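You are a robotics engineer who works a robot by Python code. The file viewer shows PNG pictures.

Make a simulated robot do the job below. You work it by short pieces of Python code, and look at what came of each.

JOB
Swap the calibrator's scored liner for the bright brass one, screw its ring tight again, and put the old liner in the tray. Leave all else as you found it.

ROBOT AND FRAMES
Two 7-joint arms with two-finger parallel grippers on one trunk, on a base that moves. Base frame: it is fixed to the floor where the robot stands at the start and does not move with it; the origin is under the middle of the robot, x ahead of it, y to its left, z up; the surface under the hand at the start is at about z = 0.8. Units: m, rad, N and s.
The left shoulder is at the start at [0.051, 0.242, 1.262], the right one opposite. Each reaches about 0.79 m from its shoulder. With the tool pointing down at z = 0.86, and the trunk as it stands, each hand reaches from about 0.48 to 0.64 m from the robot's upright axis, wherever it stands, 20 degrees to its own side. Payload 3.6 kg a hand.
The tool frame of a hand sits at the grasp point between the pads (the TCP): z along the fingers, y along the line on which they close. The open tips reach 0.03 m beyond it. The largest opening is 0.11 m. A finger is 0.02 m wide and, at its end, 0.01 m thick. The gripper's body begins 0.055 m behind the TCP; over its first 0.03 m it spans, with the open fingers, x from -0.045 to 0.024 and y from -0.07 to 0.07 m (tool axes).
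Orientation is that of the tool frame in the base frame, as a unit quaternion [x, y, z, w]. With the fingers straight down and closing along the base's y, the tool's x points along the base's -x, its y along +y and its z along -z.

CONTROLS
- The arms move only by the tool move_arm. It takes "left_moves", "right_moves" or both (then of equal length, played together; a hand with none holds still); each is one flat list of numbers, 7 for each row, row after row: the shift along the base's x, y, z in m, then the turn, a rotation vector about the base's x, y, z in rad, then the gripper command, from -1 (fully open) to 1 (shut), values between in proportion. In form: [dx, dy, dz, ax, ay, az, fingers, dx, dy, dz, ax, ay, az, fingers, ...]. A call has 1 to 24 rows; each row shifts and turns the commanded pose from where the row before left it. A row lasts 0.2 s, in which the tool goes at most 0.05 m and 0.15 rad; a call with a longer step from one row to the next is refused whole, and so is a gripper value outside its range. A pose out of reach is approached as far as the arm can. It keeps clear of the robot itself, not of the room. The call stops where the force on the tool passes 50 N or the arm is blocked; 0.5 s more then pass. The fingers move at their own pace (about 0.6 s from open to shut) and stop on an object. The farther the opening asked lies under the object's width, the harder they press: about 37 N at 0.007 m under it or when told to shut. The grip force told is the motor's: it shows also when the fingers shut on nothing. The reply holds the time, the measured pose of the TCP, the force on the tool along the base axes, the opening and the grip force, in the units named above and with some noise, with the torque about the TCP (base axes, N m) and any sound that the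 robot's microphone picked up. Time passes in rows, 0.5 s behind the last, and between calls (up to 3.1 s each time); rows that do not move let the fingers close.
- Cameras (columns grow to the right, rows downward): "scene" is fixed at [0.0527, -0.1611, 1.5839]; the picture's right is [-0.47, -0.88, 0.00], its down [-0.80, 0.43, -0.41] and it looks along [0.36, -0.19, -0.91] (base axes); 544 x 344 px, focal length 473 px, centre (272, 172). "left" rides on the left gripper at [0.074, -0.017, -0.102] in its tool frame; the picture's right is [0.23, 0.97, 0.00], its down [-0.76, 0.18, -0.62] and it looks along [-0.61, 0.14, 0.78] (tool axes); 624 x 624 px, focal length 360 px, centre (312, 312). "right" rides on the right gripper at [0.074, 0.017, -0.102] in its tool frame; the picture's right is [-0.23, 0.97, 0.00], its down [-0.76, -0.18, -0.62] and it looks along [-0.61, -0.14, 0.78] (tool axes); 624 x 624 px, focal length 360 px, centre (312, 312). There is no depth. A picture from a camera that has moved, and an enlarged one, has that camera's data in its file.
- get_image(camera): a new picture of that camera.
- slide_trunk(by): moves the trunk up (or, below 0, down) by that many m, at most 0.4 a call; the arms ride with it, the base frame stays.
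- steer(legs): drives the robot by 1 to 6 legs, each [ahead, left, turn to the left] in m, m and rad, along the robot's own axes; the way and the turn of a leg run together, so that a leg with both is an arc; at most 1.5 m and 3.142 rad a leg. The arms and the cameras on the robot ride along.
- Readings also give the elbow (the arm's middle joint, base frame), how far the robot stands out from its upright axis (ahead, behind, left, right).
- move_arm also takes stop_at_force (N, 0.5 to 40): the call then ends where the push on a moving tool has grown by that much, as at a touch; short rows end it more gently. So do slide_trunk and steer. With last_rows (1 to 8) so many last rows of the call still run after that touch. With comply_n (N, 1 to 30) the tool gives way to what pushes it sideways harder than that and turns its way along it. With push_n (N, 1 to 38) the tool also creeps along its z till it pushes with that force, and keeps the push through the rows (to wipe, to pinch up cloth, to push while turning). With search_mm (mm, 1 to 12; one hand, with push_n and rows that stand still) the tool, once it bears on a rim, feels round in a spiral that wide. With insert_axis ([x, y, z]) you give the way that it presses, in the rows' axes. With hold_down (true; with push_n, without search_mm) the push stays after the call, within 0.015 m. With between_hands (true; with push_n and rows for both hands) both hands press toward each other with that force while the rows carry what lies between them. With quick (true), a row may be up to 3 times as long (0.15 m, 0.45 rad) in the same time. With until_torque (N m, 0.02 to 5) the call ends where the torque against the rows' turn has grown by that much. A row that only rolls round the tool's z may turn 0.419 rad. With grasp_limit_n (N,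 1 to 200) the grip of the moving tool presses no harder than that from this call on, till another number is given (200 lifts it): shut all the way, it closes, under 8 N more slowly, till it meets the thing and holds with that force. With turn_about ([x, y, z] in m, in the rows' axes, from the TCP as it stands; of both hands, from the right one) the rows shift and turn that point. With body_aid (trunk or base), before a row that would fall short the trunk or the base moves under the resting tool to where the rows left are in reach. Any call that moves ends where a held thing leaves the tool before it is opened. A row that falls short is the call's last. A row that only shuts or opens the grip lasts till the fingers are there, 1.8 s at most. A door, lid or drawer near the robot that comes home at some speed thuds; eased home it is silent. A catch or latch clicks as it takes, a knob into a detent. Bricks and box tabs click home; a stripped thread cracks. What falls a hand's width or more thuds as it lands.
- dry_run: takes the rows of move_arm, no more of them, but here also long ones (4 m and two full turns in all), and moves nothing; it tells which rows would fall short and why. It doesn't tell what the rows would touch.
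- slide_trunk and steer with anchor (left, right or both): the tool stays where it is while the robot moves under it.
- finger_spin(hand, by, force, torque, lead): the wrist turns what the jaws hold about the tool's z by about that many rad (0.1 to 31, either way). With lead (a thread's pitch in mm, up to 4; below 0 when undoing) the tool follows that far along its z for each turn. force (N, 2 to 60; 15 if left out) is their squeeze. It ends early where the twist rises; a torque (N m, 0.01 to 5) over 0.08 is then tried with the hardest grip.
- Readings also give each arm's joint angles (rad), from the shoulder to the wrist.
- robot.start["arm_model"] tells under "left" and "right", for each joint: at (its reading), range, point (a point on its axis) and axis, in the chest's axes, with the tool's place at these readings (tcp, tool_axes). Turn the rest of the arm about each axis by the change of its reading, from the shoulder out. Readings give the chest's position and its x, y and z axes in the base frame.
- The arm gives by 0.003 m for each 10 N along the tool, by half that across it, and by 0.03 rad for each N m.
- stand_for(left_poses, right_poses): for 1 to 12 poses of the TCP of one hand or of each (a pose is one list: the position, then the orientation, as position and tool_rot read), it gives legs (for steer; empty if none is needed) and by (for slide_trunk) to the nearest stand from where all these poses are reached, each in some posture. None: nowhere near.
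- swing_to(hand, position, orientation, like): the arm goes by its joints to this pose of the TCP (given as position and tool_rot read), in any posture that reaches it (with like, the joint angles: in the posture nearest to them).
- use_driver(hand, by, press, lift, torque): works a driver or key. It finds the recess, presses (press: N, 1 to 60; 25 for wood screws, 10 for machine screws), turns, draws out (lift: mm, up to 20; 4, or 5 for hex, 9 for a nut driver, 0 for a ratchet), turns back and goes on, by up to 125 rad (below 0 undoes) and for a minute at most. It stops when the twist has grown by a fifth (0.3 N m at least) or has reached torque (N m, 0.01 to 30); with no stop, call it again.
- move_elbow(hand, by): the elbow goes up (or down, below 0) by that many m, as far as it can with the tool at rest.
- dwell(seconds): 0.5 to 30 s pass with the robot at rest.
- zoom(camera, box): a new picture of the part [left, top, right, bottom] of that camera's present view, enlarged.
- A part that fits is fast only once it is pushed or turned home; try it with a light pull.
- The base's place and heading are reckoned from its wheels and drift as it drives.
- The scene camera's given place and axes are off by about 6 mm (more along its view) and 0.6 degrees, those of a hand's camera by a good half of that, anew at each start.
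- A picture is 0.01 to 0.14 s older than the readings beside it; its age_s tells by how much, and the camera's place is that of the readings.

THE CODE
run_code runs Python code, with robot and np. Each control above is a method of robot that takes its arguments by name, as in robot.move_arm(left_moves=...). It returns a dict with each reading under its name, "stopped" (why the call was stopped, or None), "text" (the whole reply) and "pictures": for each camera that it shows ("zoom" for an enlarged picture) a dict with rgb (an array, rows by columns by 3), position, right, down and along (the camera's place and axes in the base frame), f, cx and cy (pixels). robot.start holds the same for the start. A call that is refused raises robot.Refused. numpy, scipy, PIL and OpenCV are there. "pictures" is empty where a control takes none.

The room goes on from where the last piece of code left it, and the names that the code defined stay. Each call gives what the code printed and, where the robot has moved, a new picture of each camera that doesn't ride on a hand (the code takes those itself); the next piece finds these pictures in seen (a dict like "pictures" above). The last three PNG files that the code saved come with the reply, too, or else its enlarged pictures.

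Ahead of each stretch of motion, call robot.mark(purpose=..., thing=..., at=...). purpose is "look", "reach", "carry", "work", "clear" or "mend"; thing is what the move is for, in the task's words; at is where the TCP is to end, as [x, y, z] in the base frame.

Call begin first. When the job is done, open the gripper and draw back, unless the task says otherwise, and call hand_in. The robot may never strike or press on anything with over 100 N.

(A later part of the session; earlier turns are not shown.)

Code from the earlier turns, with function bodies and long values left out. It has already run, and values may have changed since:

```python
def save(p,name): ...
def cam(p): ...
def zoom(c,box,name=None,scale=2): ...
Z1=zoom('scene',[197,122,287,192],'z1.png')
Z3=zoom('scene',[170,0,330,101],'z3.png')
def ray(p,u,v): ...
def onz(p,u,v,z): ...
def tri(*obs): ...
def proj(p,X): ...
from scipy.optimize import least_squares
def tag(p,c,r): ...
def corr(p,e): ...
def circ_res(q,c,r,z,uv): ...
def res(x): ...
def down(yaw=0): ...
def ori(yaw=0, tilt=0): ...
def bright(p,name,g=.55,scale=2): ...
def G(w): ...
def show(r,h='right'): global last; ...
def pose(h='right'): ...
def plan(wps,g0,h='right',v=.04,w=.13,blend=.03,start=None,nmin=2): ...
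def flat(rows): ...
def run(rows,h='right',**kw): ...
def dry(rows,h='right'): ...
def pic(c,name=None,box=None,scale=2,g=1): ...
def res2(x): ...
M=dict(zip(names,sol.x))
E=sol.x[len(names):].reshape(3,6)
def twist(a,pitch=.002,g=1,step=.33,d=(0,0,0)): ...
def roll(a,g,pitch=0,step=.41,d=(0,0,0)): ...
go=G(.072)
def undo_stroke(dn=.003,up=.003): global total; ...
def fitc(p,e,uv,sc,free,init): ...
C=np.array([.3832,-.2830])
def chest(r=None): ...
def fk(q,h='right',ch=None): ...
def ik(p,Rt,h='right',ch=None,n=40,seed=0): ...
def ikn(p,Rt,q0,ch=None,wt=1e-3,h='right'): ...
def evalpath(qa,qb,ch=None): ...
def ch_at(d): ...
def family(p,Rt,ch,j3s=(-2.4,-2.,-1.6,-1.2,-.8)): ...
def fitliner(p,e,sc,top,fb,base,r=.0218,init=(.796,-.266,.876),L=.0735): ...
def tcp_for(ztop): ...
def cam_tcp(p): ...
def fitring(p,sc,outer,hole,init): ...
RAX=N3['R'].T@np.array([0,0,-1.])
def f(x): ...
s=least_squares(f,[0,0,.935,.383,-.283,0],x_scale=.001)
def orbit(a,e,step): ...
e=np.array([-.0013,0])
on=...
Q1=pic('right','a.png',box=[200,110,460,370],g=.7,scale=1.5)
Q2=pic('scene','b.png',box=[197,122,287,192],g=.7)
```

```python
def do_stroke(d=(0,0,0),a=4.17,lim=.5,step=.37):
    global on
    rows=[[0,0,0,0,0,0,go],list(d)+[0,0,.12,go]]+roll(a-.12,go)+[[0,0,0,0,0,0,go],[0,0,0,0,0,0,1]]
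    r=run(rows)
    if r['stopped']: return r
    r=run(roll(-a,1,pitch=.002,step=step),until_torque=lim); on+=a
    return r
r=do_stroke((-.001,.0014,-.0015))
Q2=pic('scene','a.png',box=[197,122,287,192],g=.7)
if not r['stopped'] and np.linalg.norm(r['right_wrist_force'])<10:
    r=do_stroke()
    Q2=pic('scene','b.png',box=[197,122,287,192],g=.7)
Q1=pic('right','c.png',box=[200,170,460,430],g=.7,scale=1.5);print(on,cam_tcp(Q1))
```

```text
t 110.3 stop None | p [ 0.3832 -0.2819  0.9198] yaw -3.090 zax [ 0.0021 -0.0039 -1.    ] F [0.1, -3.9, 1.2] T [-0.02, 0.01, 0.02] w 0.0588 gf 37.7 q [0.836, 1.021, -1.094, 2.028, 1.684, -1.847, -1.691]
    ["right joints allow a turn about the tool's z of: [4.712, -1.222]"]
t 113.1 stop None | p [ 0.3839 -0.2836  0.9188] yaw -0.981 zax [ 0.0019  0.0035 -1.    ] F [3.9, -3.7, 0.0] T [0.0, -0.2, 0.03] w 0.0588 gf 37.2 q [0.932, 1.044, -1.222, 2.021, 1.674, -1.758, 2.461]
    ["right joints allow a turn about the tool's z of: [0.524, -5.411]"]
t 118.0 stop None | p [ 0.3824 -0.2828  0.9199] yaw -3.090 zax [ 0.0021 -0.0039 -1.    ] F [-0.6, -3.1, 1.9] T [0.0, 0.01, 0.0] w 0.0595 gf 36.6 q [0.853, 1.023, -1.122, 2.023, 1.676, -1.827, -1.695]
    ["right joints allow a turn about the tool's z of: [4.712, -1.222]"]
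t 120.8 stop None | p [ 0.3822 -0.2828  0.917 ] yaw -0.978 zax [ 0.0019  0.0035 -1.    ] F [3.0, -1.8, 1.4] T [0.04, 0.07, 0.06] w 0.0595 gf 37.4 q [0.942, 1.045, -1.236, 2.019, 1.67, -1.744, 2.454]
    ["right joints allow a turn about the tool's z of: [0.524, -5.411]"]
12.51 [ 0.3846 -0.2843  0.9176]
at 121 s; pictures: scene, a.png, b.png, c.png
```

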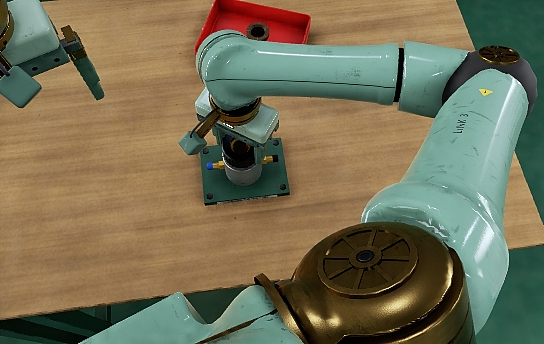

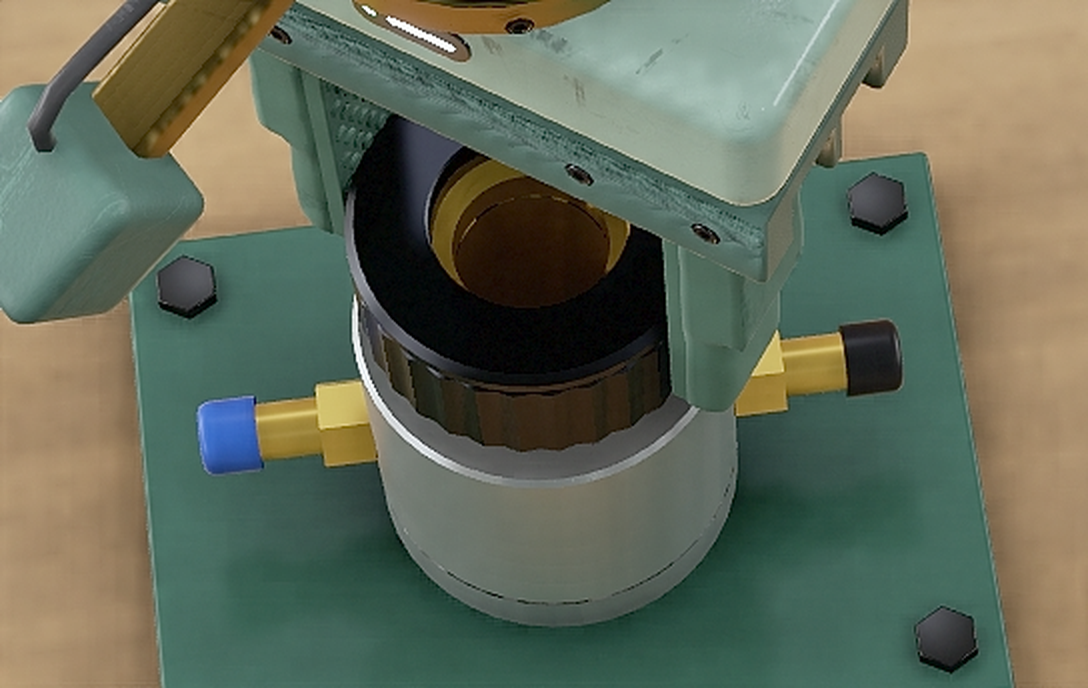

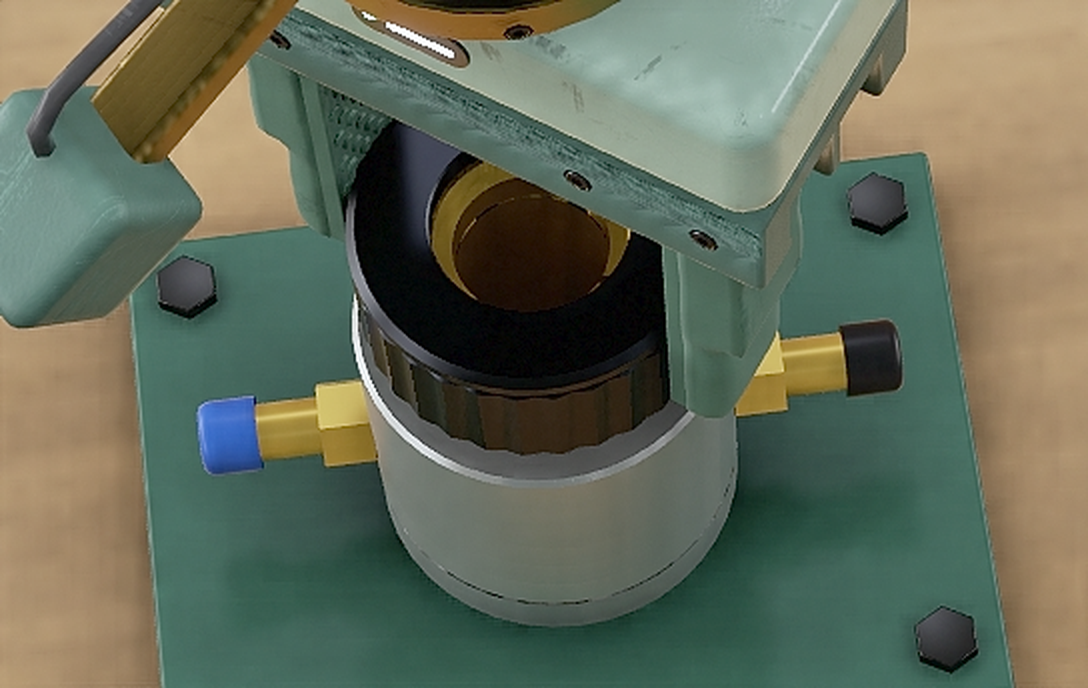

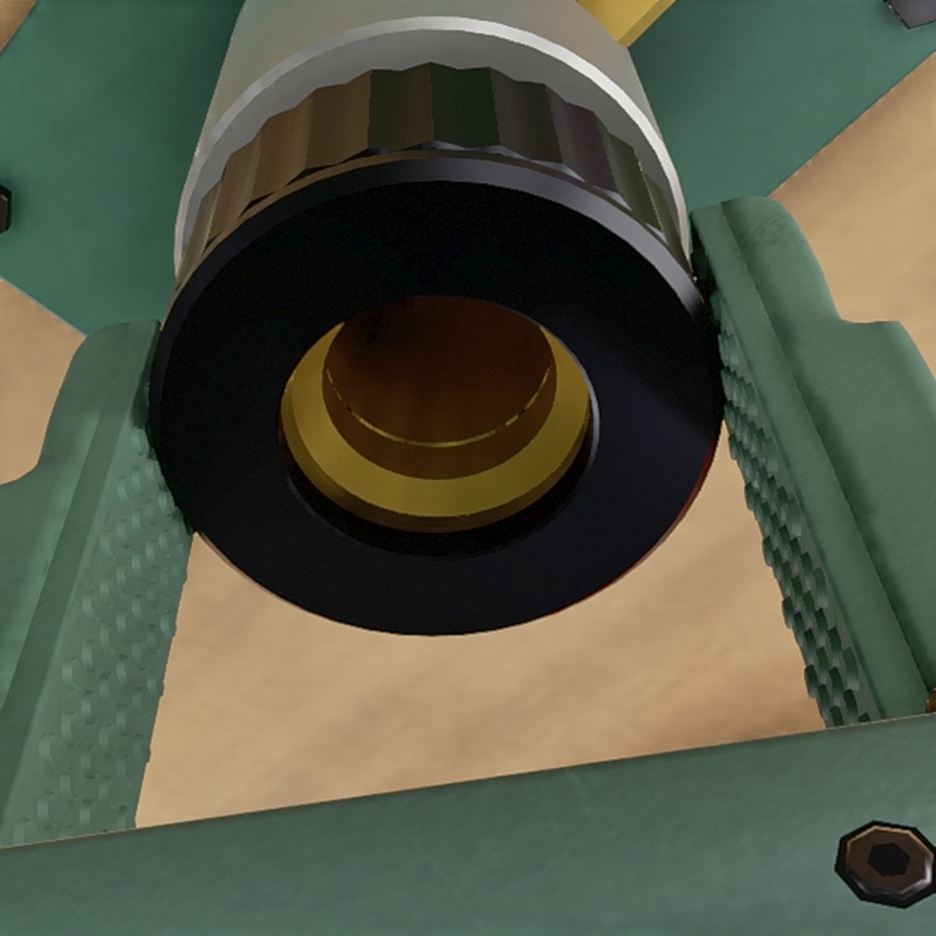

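```python
r=do_stroke((.0004,-.0006,0),lim=.4)
Q2=pic('scene','a.png',box=[197,122,287,192],g=.7)
if not r['stopped']:
    r=do_stroke(lim=.4,step=.18)
    Q2=pic('scene','b.png',box=[197,122,287,192],g=.7)
Q1=pic('right','c.png',box=[200,170,460,430],g=.7,scale=2);print(on,cam_tcp(Q1))
```

```text
t 125.8 stop None | p [ 0.3824 -0.2826  0.9179] yaw -3.088 zax [ 0.0019  0.0021 -1.    ] F [-0.6, 0.5, 0.4] T [0.2, -0.06, 0.03] w 0.0587 gf 37.0 q [0.86, 1.028, -1.136, 2.021, 1.67, -1.806, -1.707]
    ["right joints allow a turn about the tool's z of: [4.712, -1.222]"]
t 128.6 stop None | p [ 0.3845 -0.2845  0.9171] yaw -0.977 zax [-0.0018  0.0009 -1.    ] F [0.6, -1.0, 2.1] T [-0.14, 0.06, 0.02] w 0.0587 gf 37.0 q [0.963, 1.045, -1.265, 2.014, 1.669, -1.73, 2.45]
    ["right joints allow a turn about the tool's z of: [0.524, -5.411]"]
t 132.7 stop None | p [ 0.3823 -0.282   0.9172] yaw -3.090 zax [ 0.0021 -0.0019 -1.    ] F [-1.6, 1.7, -0.4] T [0.04, -0.07, 0.06] w 0.0592 gf 36.8 q [0.862, 1.026, -1.14, 2.019, 1.669, -1.806, -1.707]
    ["right joints allow a turn about the tool's z of: [4.712, -1.222]"]
t 136.2 stop stopped in row 16 (right hand): the torque grew by the amount asked; the commanded pose is now the measured one | p [ 0.3822 -0.2828  0.915 ] yaw 0.795 zax [-0.0011 -0.0026 -1.    ] F [-1.2, -1.2, 1.4] T [-0.12, -0.04, -0.44] w 0.0592 gf 37.0 q [0.925, 1.037, -1.218, 2.014, 1.67, -1.763, 0.688]
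    ["right joints allow a turn about the tool's z of: [2.269, -3.665]", 'stopped in row 16 (right hand): the torque grew by the amount asked; the commanded pose is now the measured one']
20.85 [ 0.3834 -0.2825  0.9162]
at 136 s; pictures: scene, a.png, b.png, c.png
```

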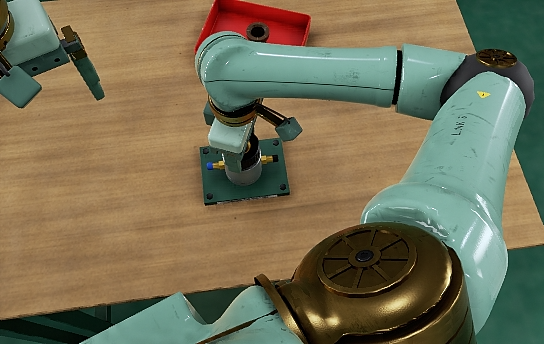

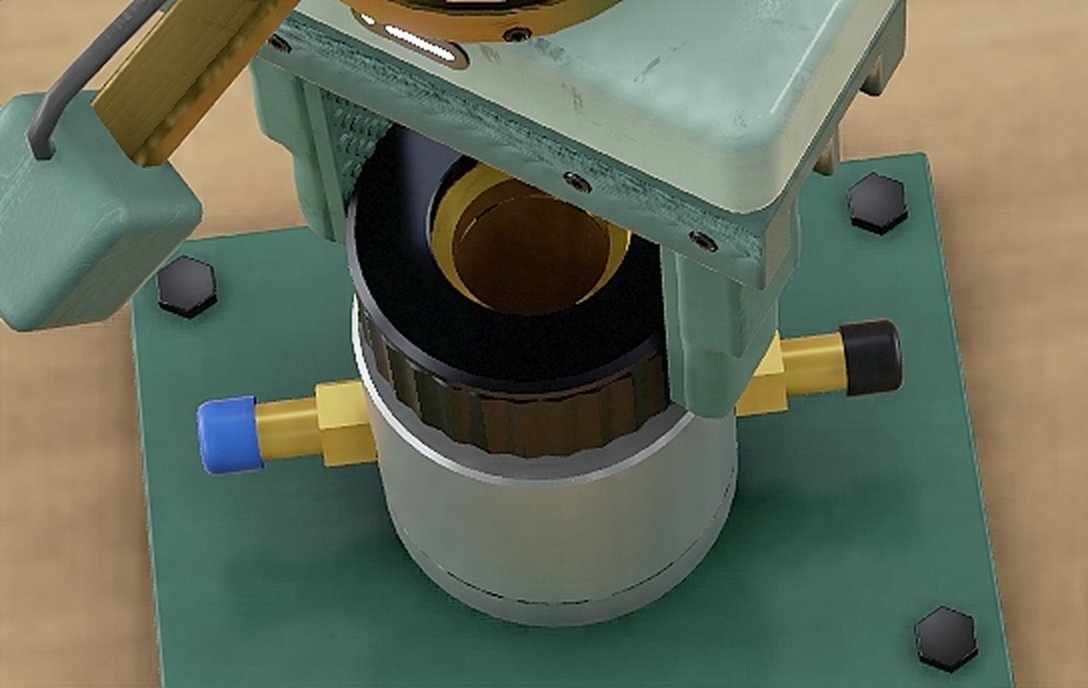

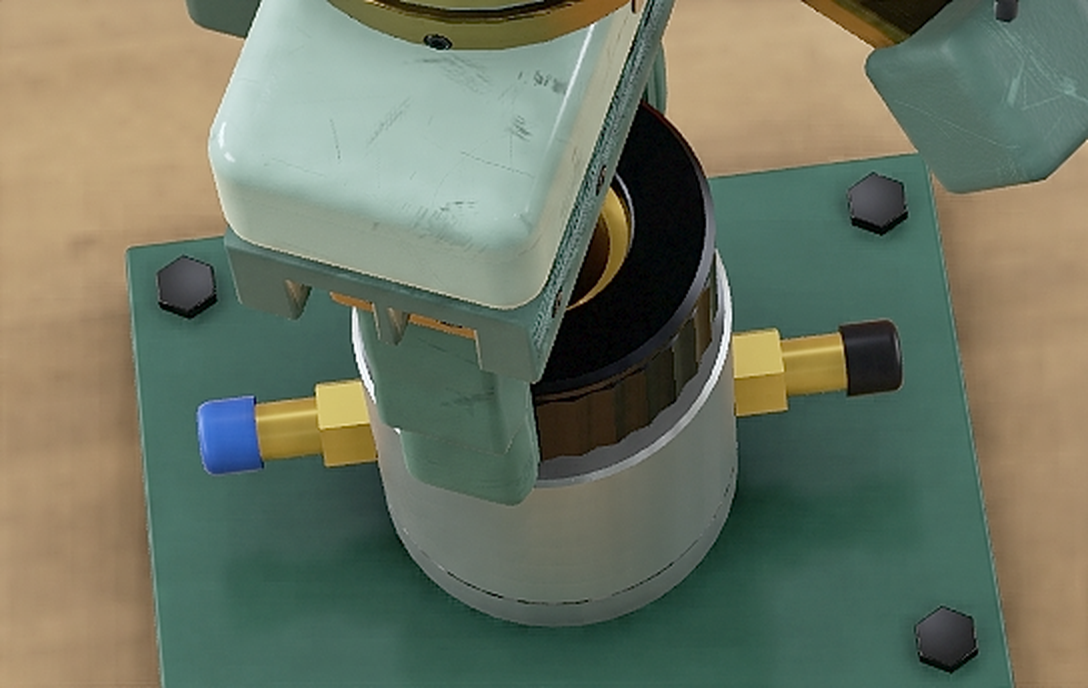

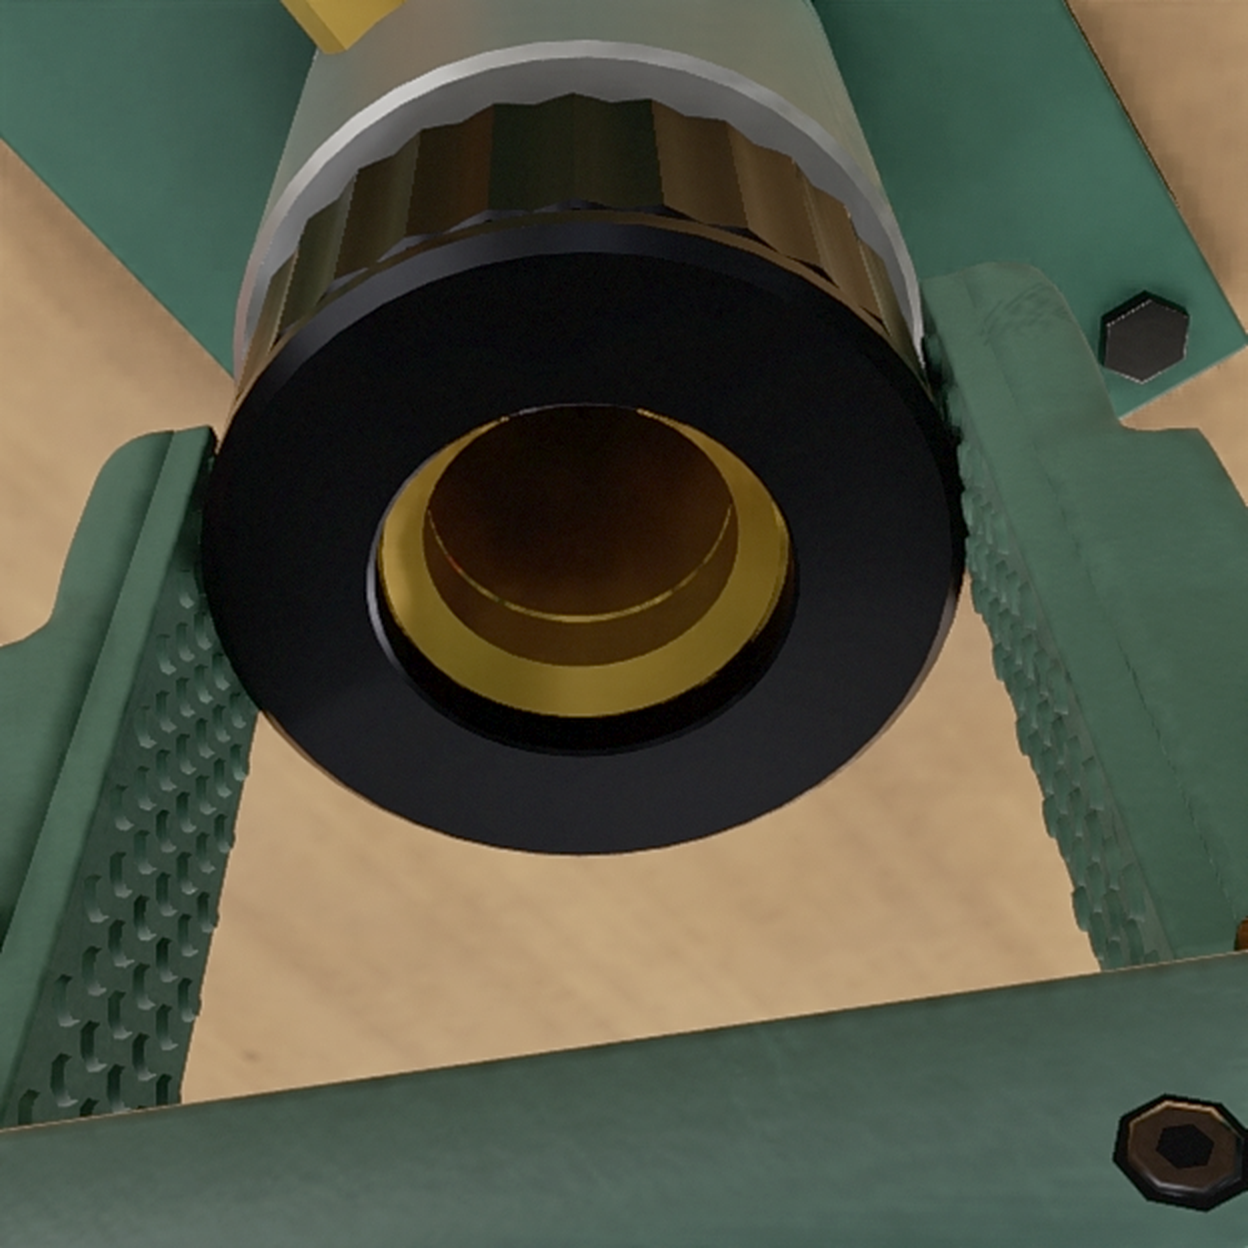

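```python
r=run([[0,0,0,0,0,-.015,1],[0,0,0,0,0,-.015,1],[0,0,0,0,0,0,1]])
Q4=pic('right','c.png',box=[200,170,460,430],g=.7,scale=2)
```

```text
t 136.9 stop None | p [ 0.3823 -0.2827  0.915 ] yaw 0.797 zax [-0.0011 -0.0026 -1.    ] F [-0.5, -3.4, 0.7] T [0.06, -0.04, 0.48] w 0.0589 gf 36.9 q [0.925, 1.037, -1.218, 2.016, 1.672, -1.766, 0.689]
    ["right joints allow a turn about the tool's z of: [2.269, -3.665]"]
at 137 s; pictures: scene, c.png
```

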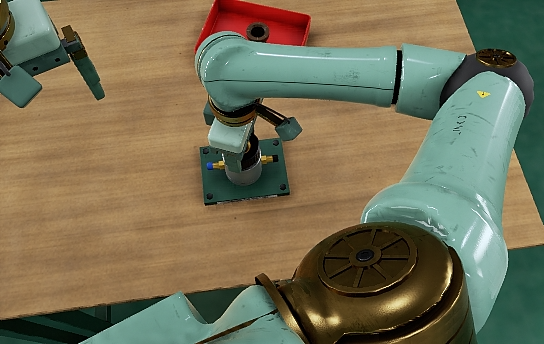

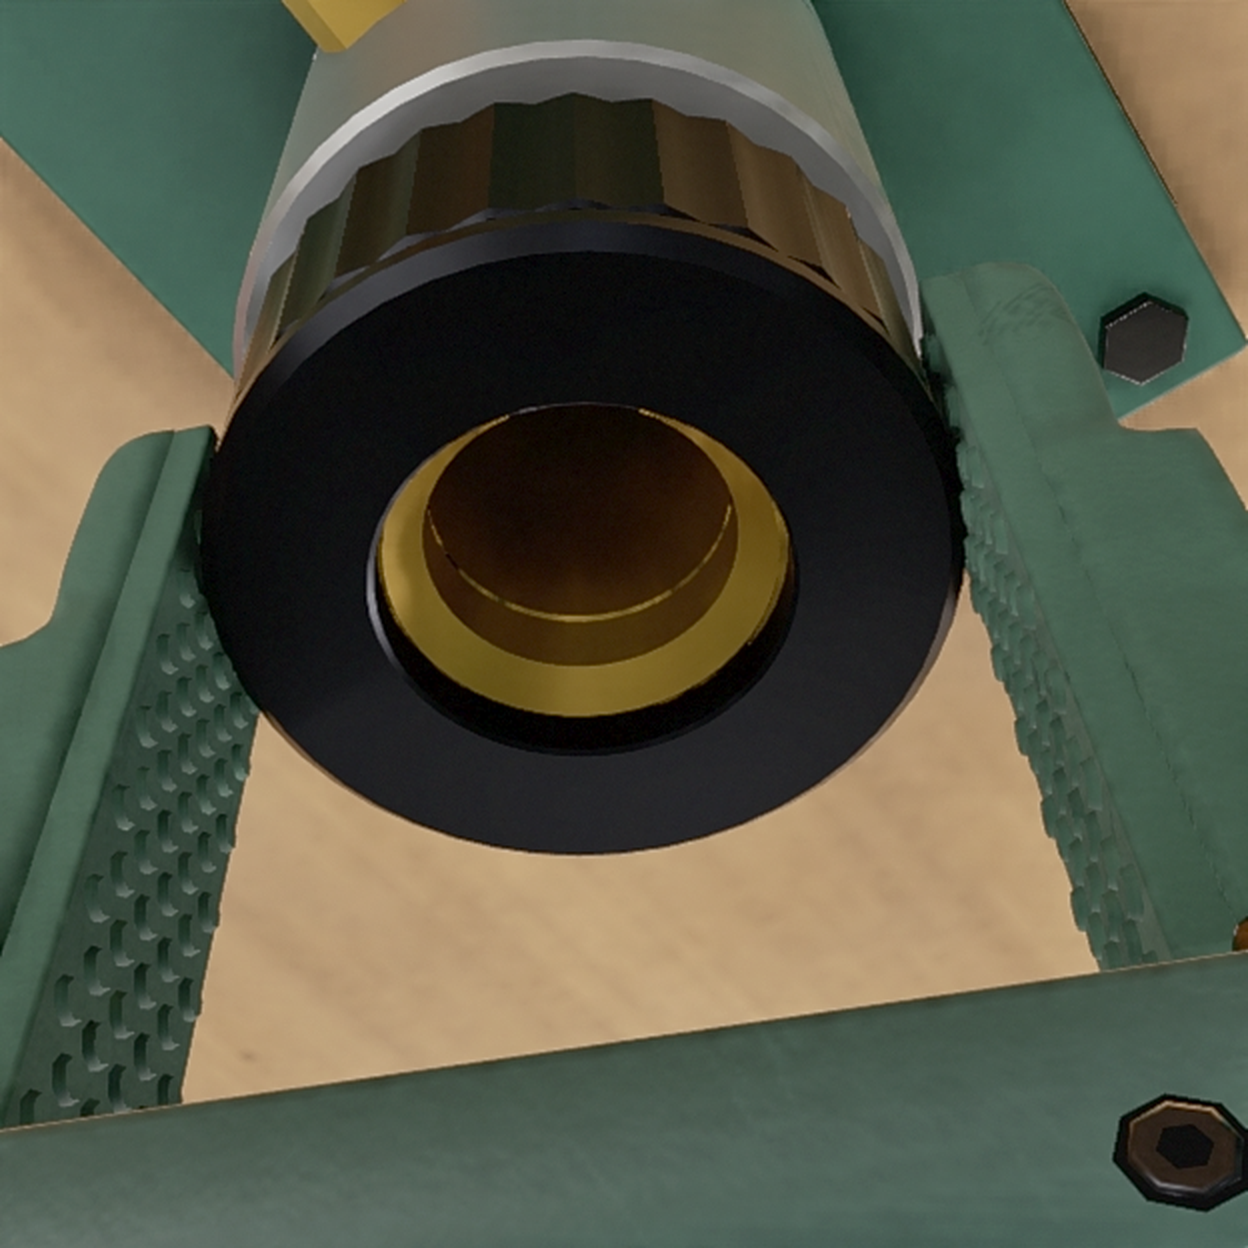

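```python
r=run([[0,0,0,0,0,-.018,1],[0,0,0,0,0,0,1]])
```

```text
t 137.5 stop None | p [ 0.3823 -0.2827  0.915 ] yaw 0.784 zax [-0.0037 -0.0015 -1.    ] F [-1.9, 0.1, 1.9] T [-0.05, -0.03, 0.79] w 0.0589 gf 36.5 q [0.925, 1.037, -1.218, 2.012, 1.672, -1.765, 0.696]
    ["right joints allow a turn about the tool's z of: [2.269, -3.665]"]
at 137 s; pictures: scene
```

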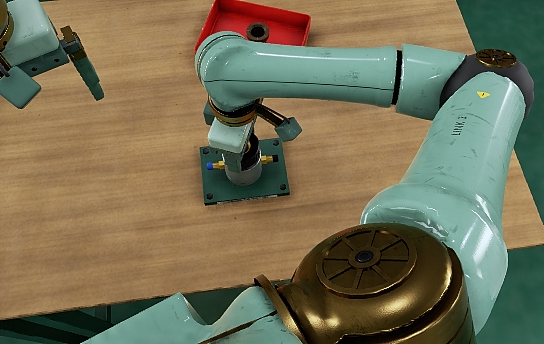

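```python
Q5=pic('right','c.png',box=[200,170,460,430],g=.7,scale=2)
import cv2
def shift(a,b,box):
    x0,y0,x1,y1=[v//2 for v in box]; g=lambda p:np.asarray(p['rgb']).astype('float32').mean(2)[y0:y1,x0:x1]
    w=cv2.createHanningWindow((x1-x0,y1-y0),cv2.CV_32F); return np.round(cv2.phaseCorrelate(g(a),g(b),w)[0],2)
for a_,b_ in ((Q1,Q4),(Q4,Q5)): print('knurl',shift(a_,b_,(420,80,760,220)),'bolt',shift(a_,b_,(1090,270,1210,400)))
```

```text
knurl [ 0.23 -0.21] bolt [-0.24  0.63]
knurl [-0.06  0.04] bolt [ 0.23 -1.25]
at 137 s; pictures: c.png
```

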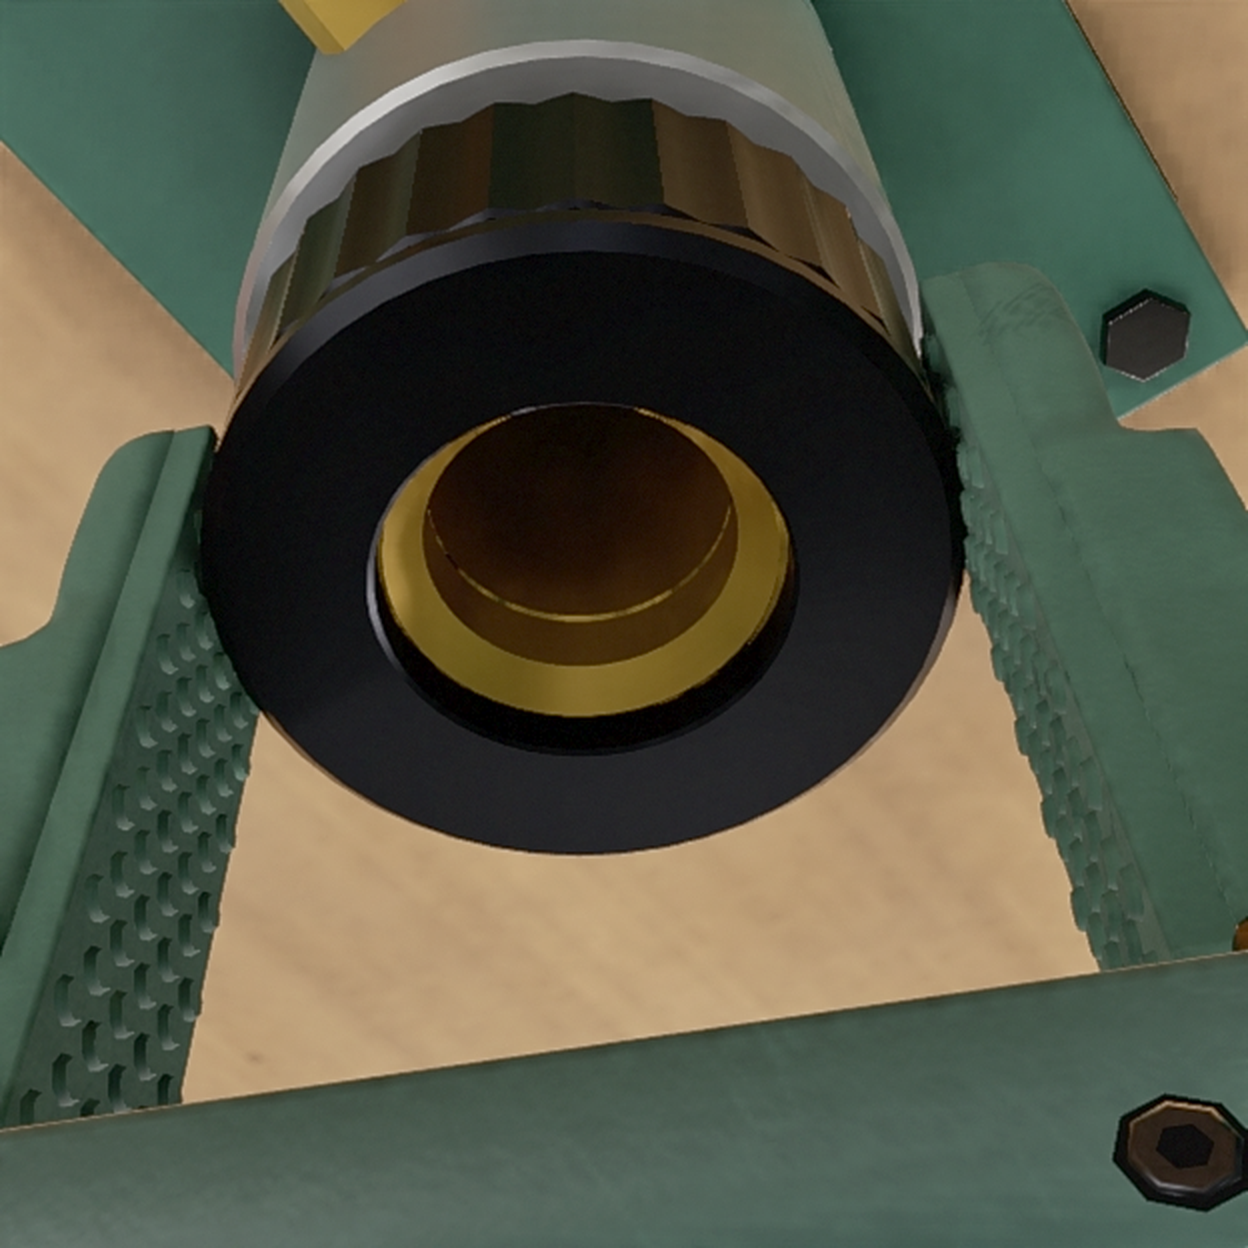

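```python
p,_=pose()
robot.mark(purpose='clear',thing="calibrator's ring",at=[.35,-.44,1.0])
rows=[[0,0,0,0,0,0,G(.085)]]+plan([(p+[0,0,.065],[0,0,0],-1),([.35,-.44,1.0],[0,0,0],-1)],G(.085),v=.038,blend=.025); dry(rows)
r=run(rows)
X1=pic('scene','a.png',box=[197,122,287,192],g=.9)
X2=pic('scene','b.png',box=[170,0,330,101],g=.9)
X3=pic('left','c.png',box=[0,0,160,160],g=.7,scale=1.3)
print('ring vs start',shift(Z1,X1,(340,50,730,400)),'tray vs start',shift(Z3,X2,(320,400,680,560)))
```

```text
9 every row is in reach
t 139.9 stop None | p [ 0.3511 -0.442   1.0019] yaw 0.762 zax [-0.0045  0.0004 -1.    ] F [-0.8, 0.1, 0.3] T [-0.03, 0.02, 0.01] w 0.1099 gf 0.0 q [0.958, 1.527, -1.096, 2.026, 1.948, -1.66, 0.241]
    ["right joints allow a turn about the tool's z of: [2.618, -3.142]"]
ring vs start [-0.65 -0.56] tray vs start [ 0.01 -0.02]
at 140 s; pictures: scene, a.png, b.png, c.png
```

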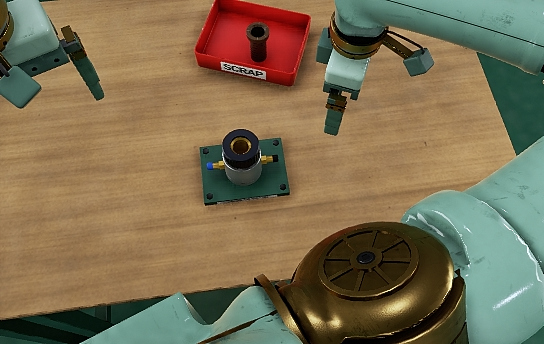

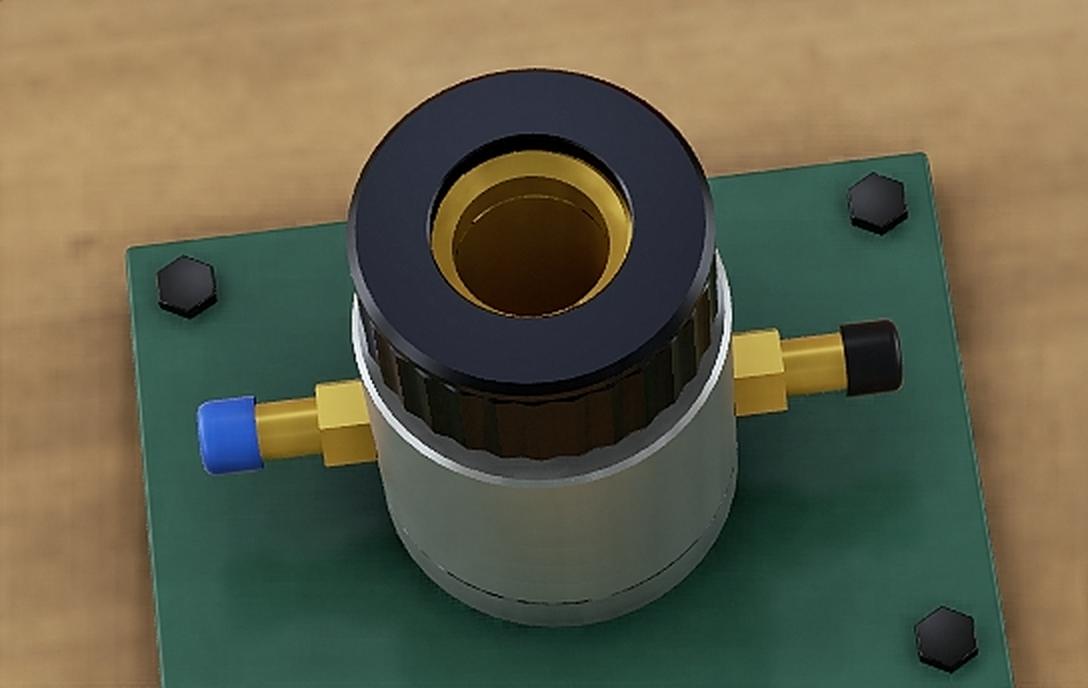

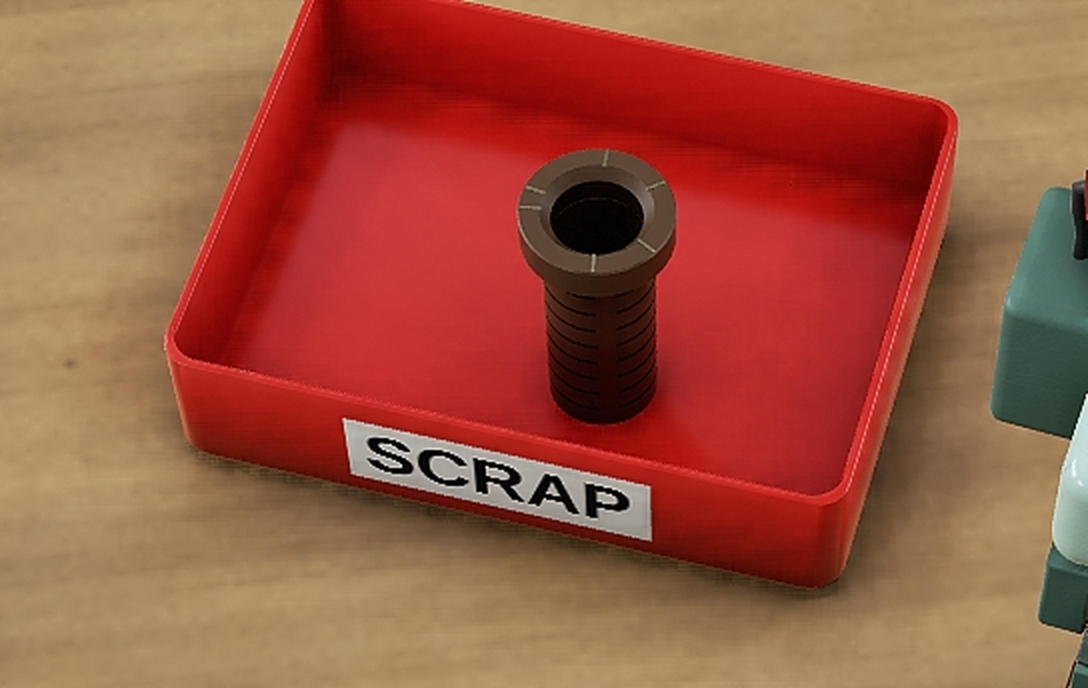

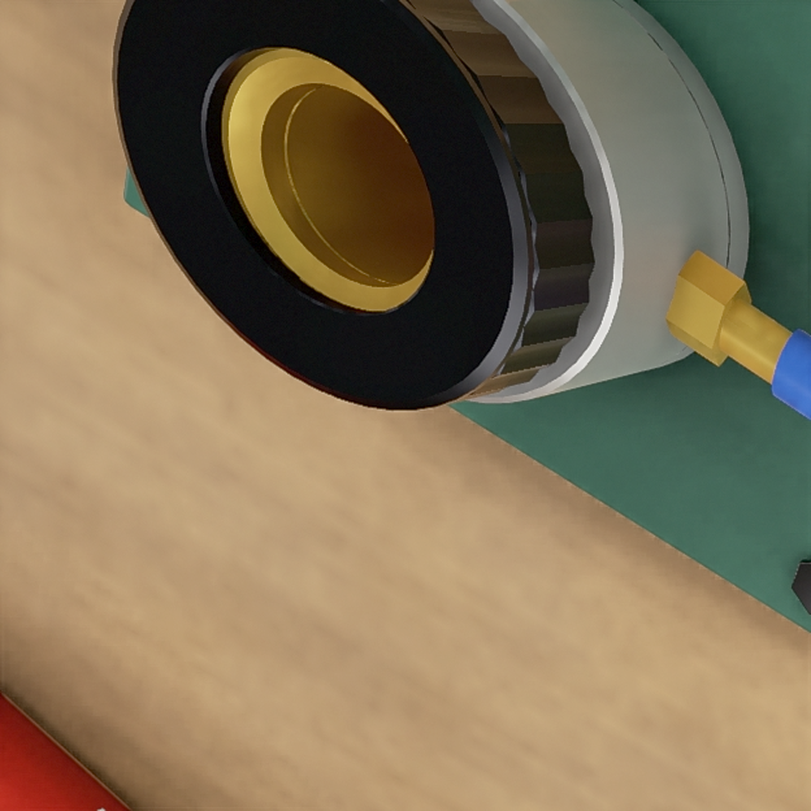

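Request:
hand_in()

```text
Handed in.
```

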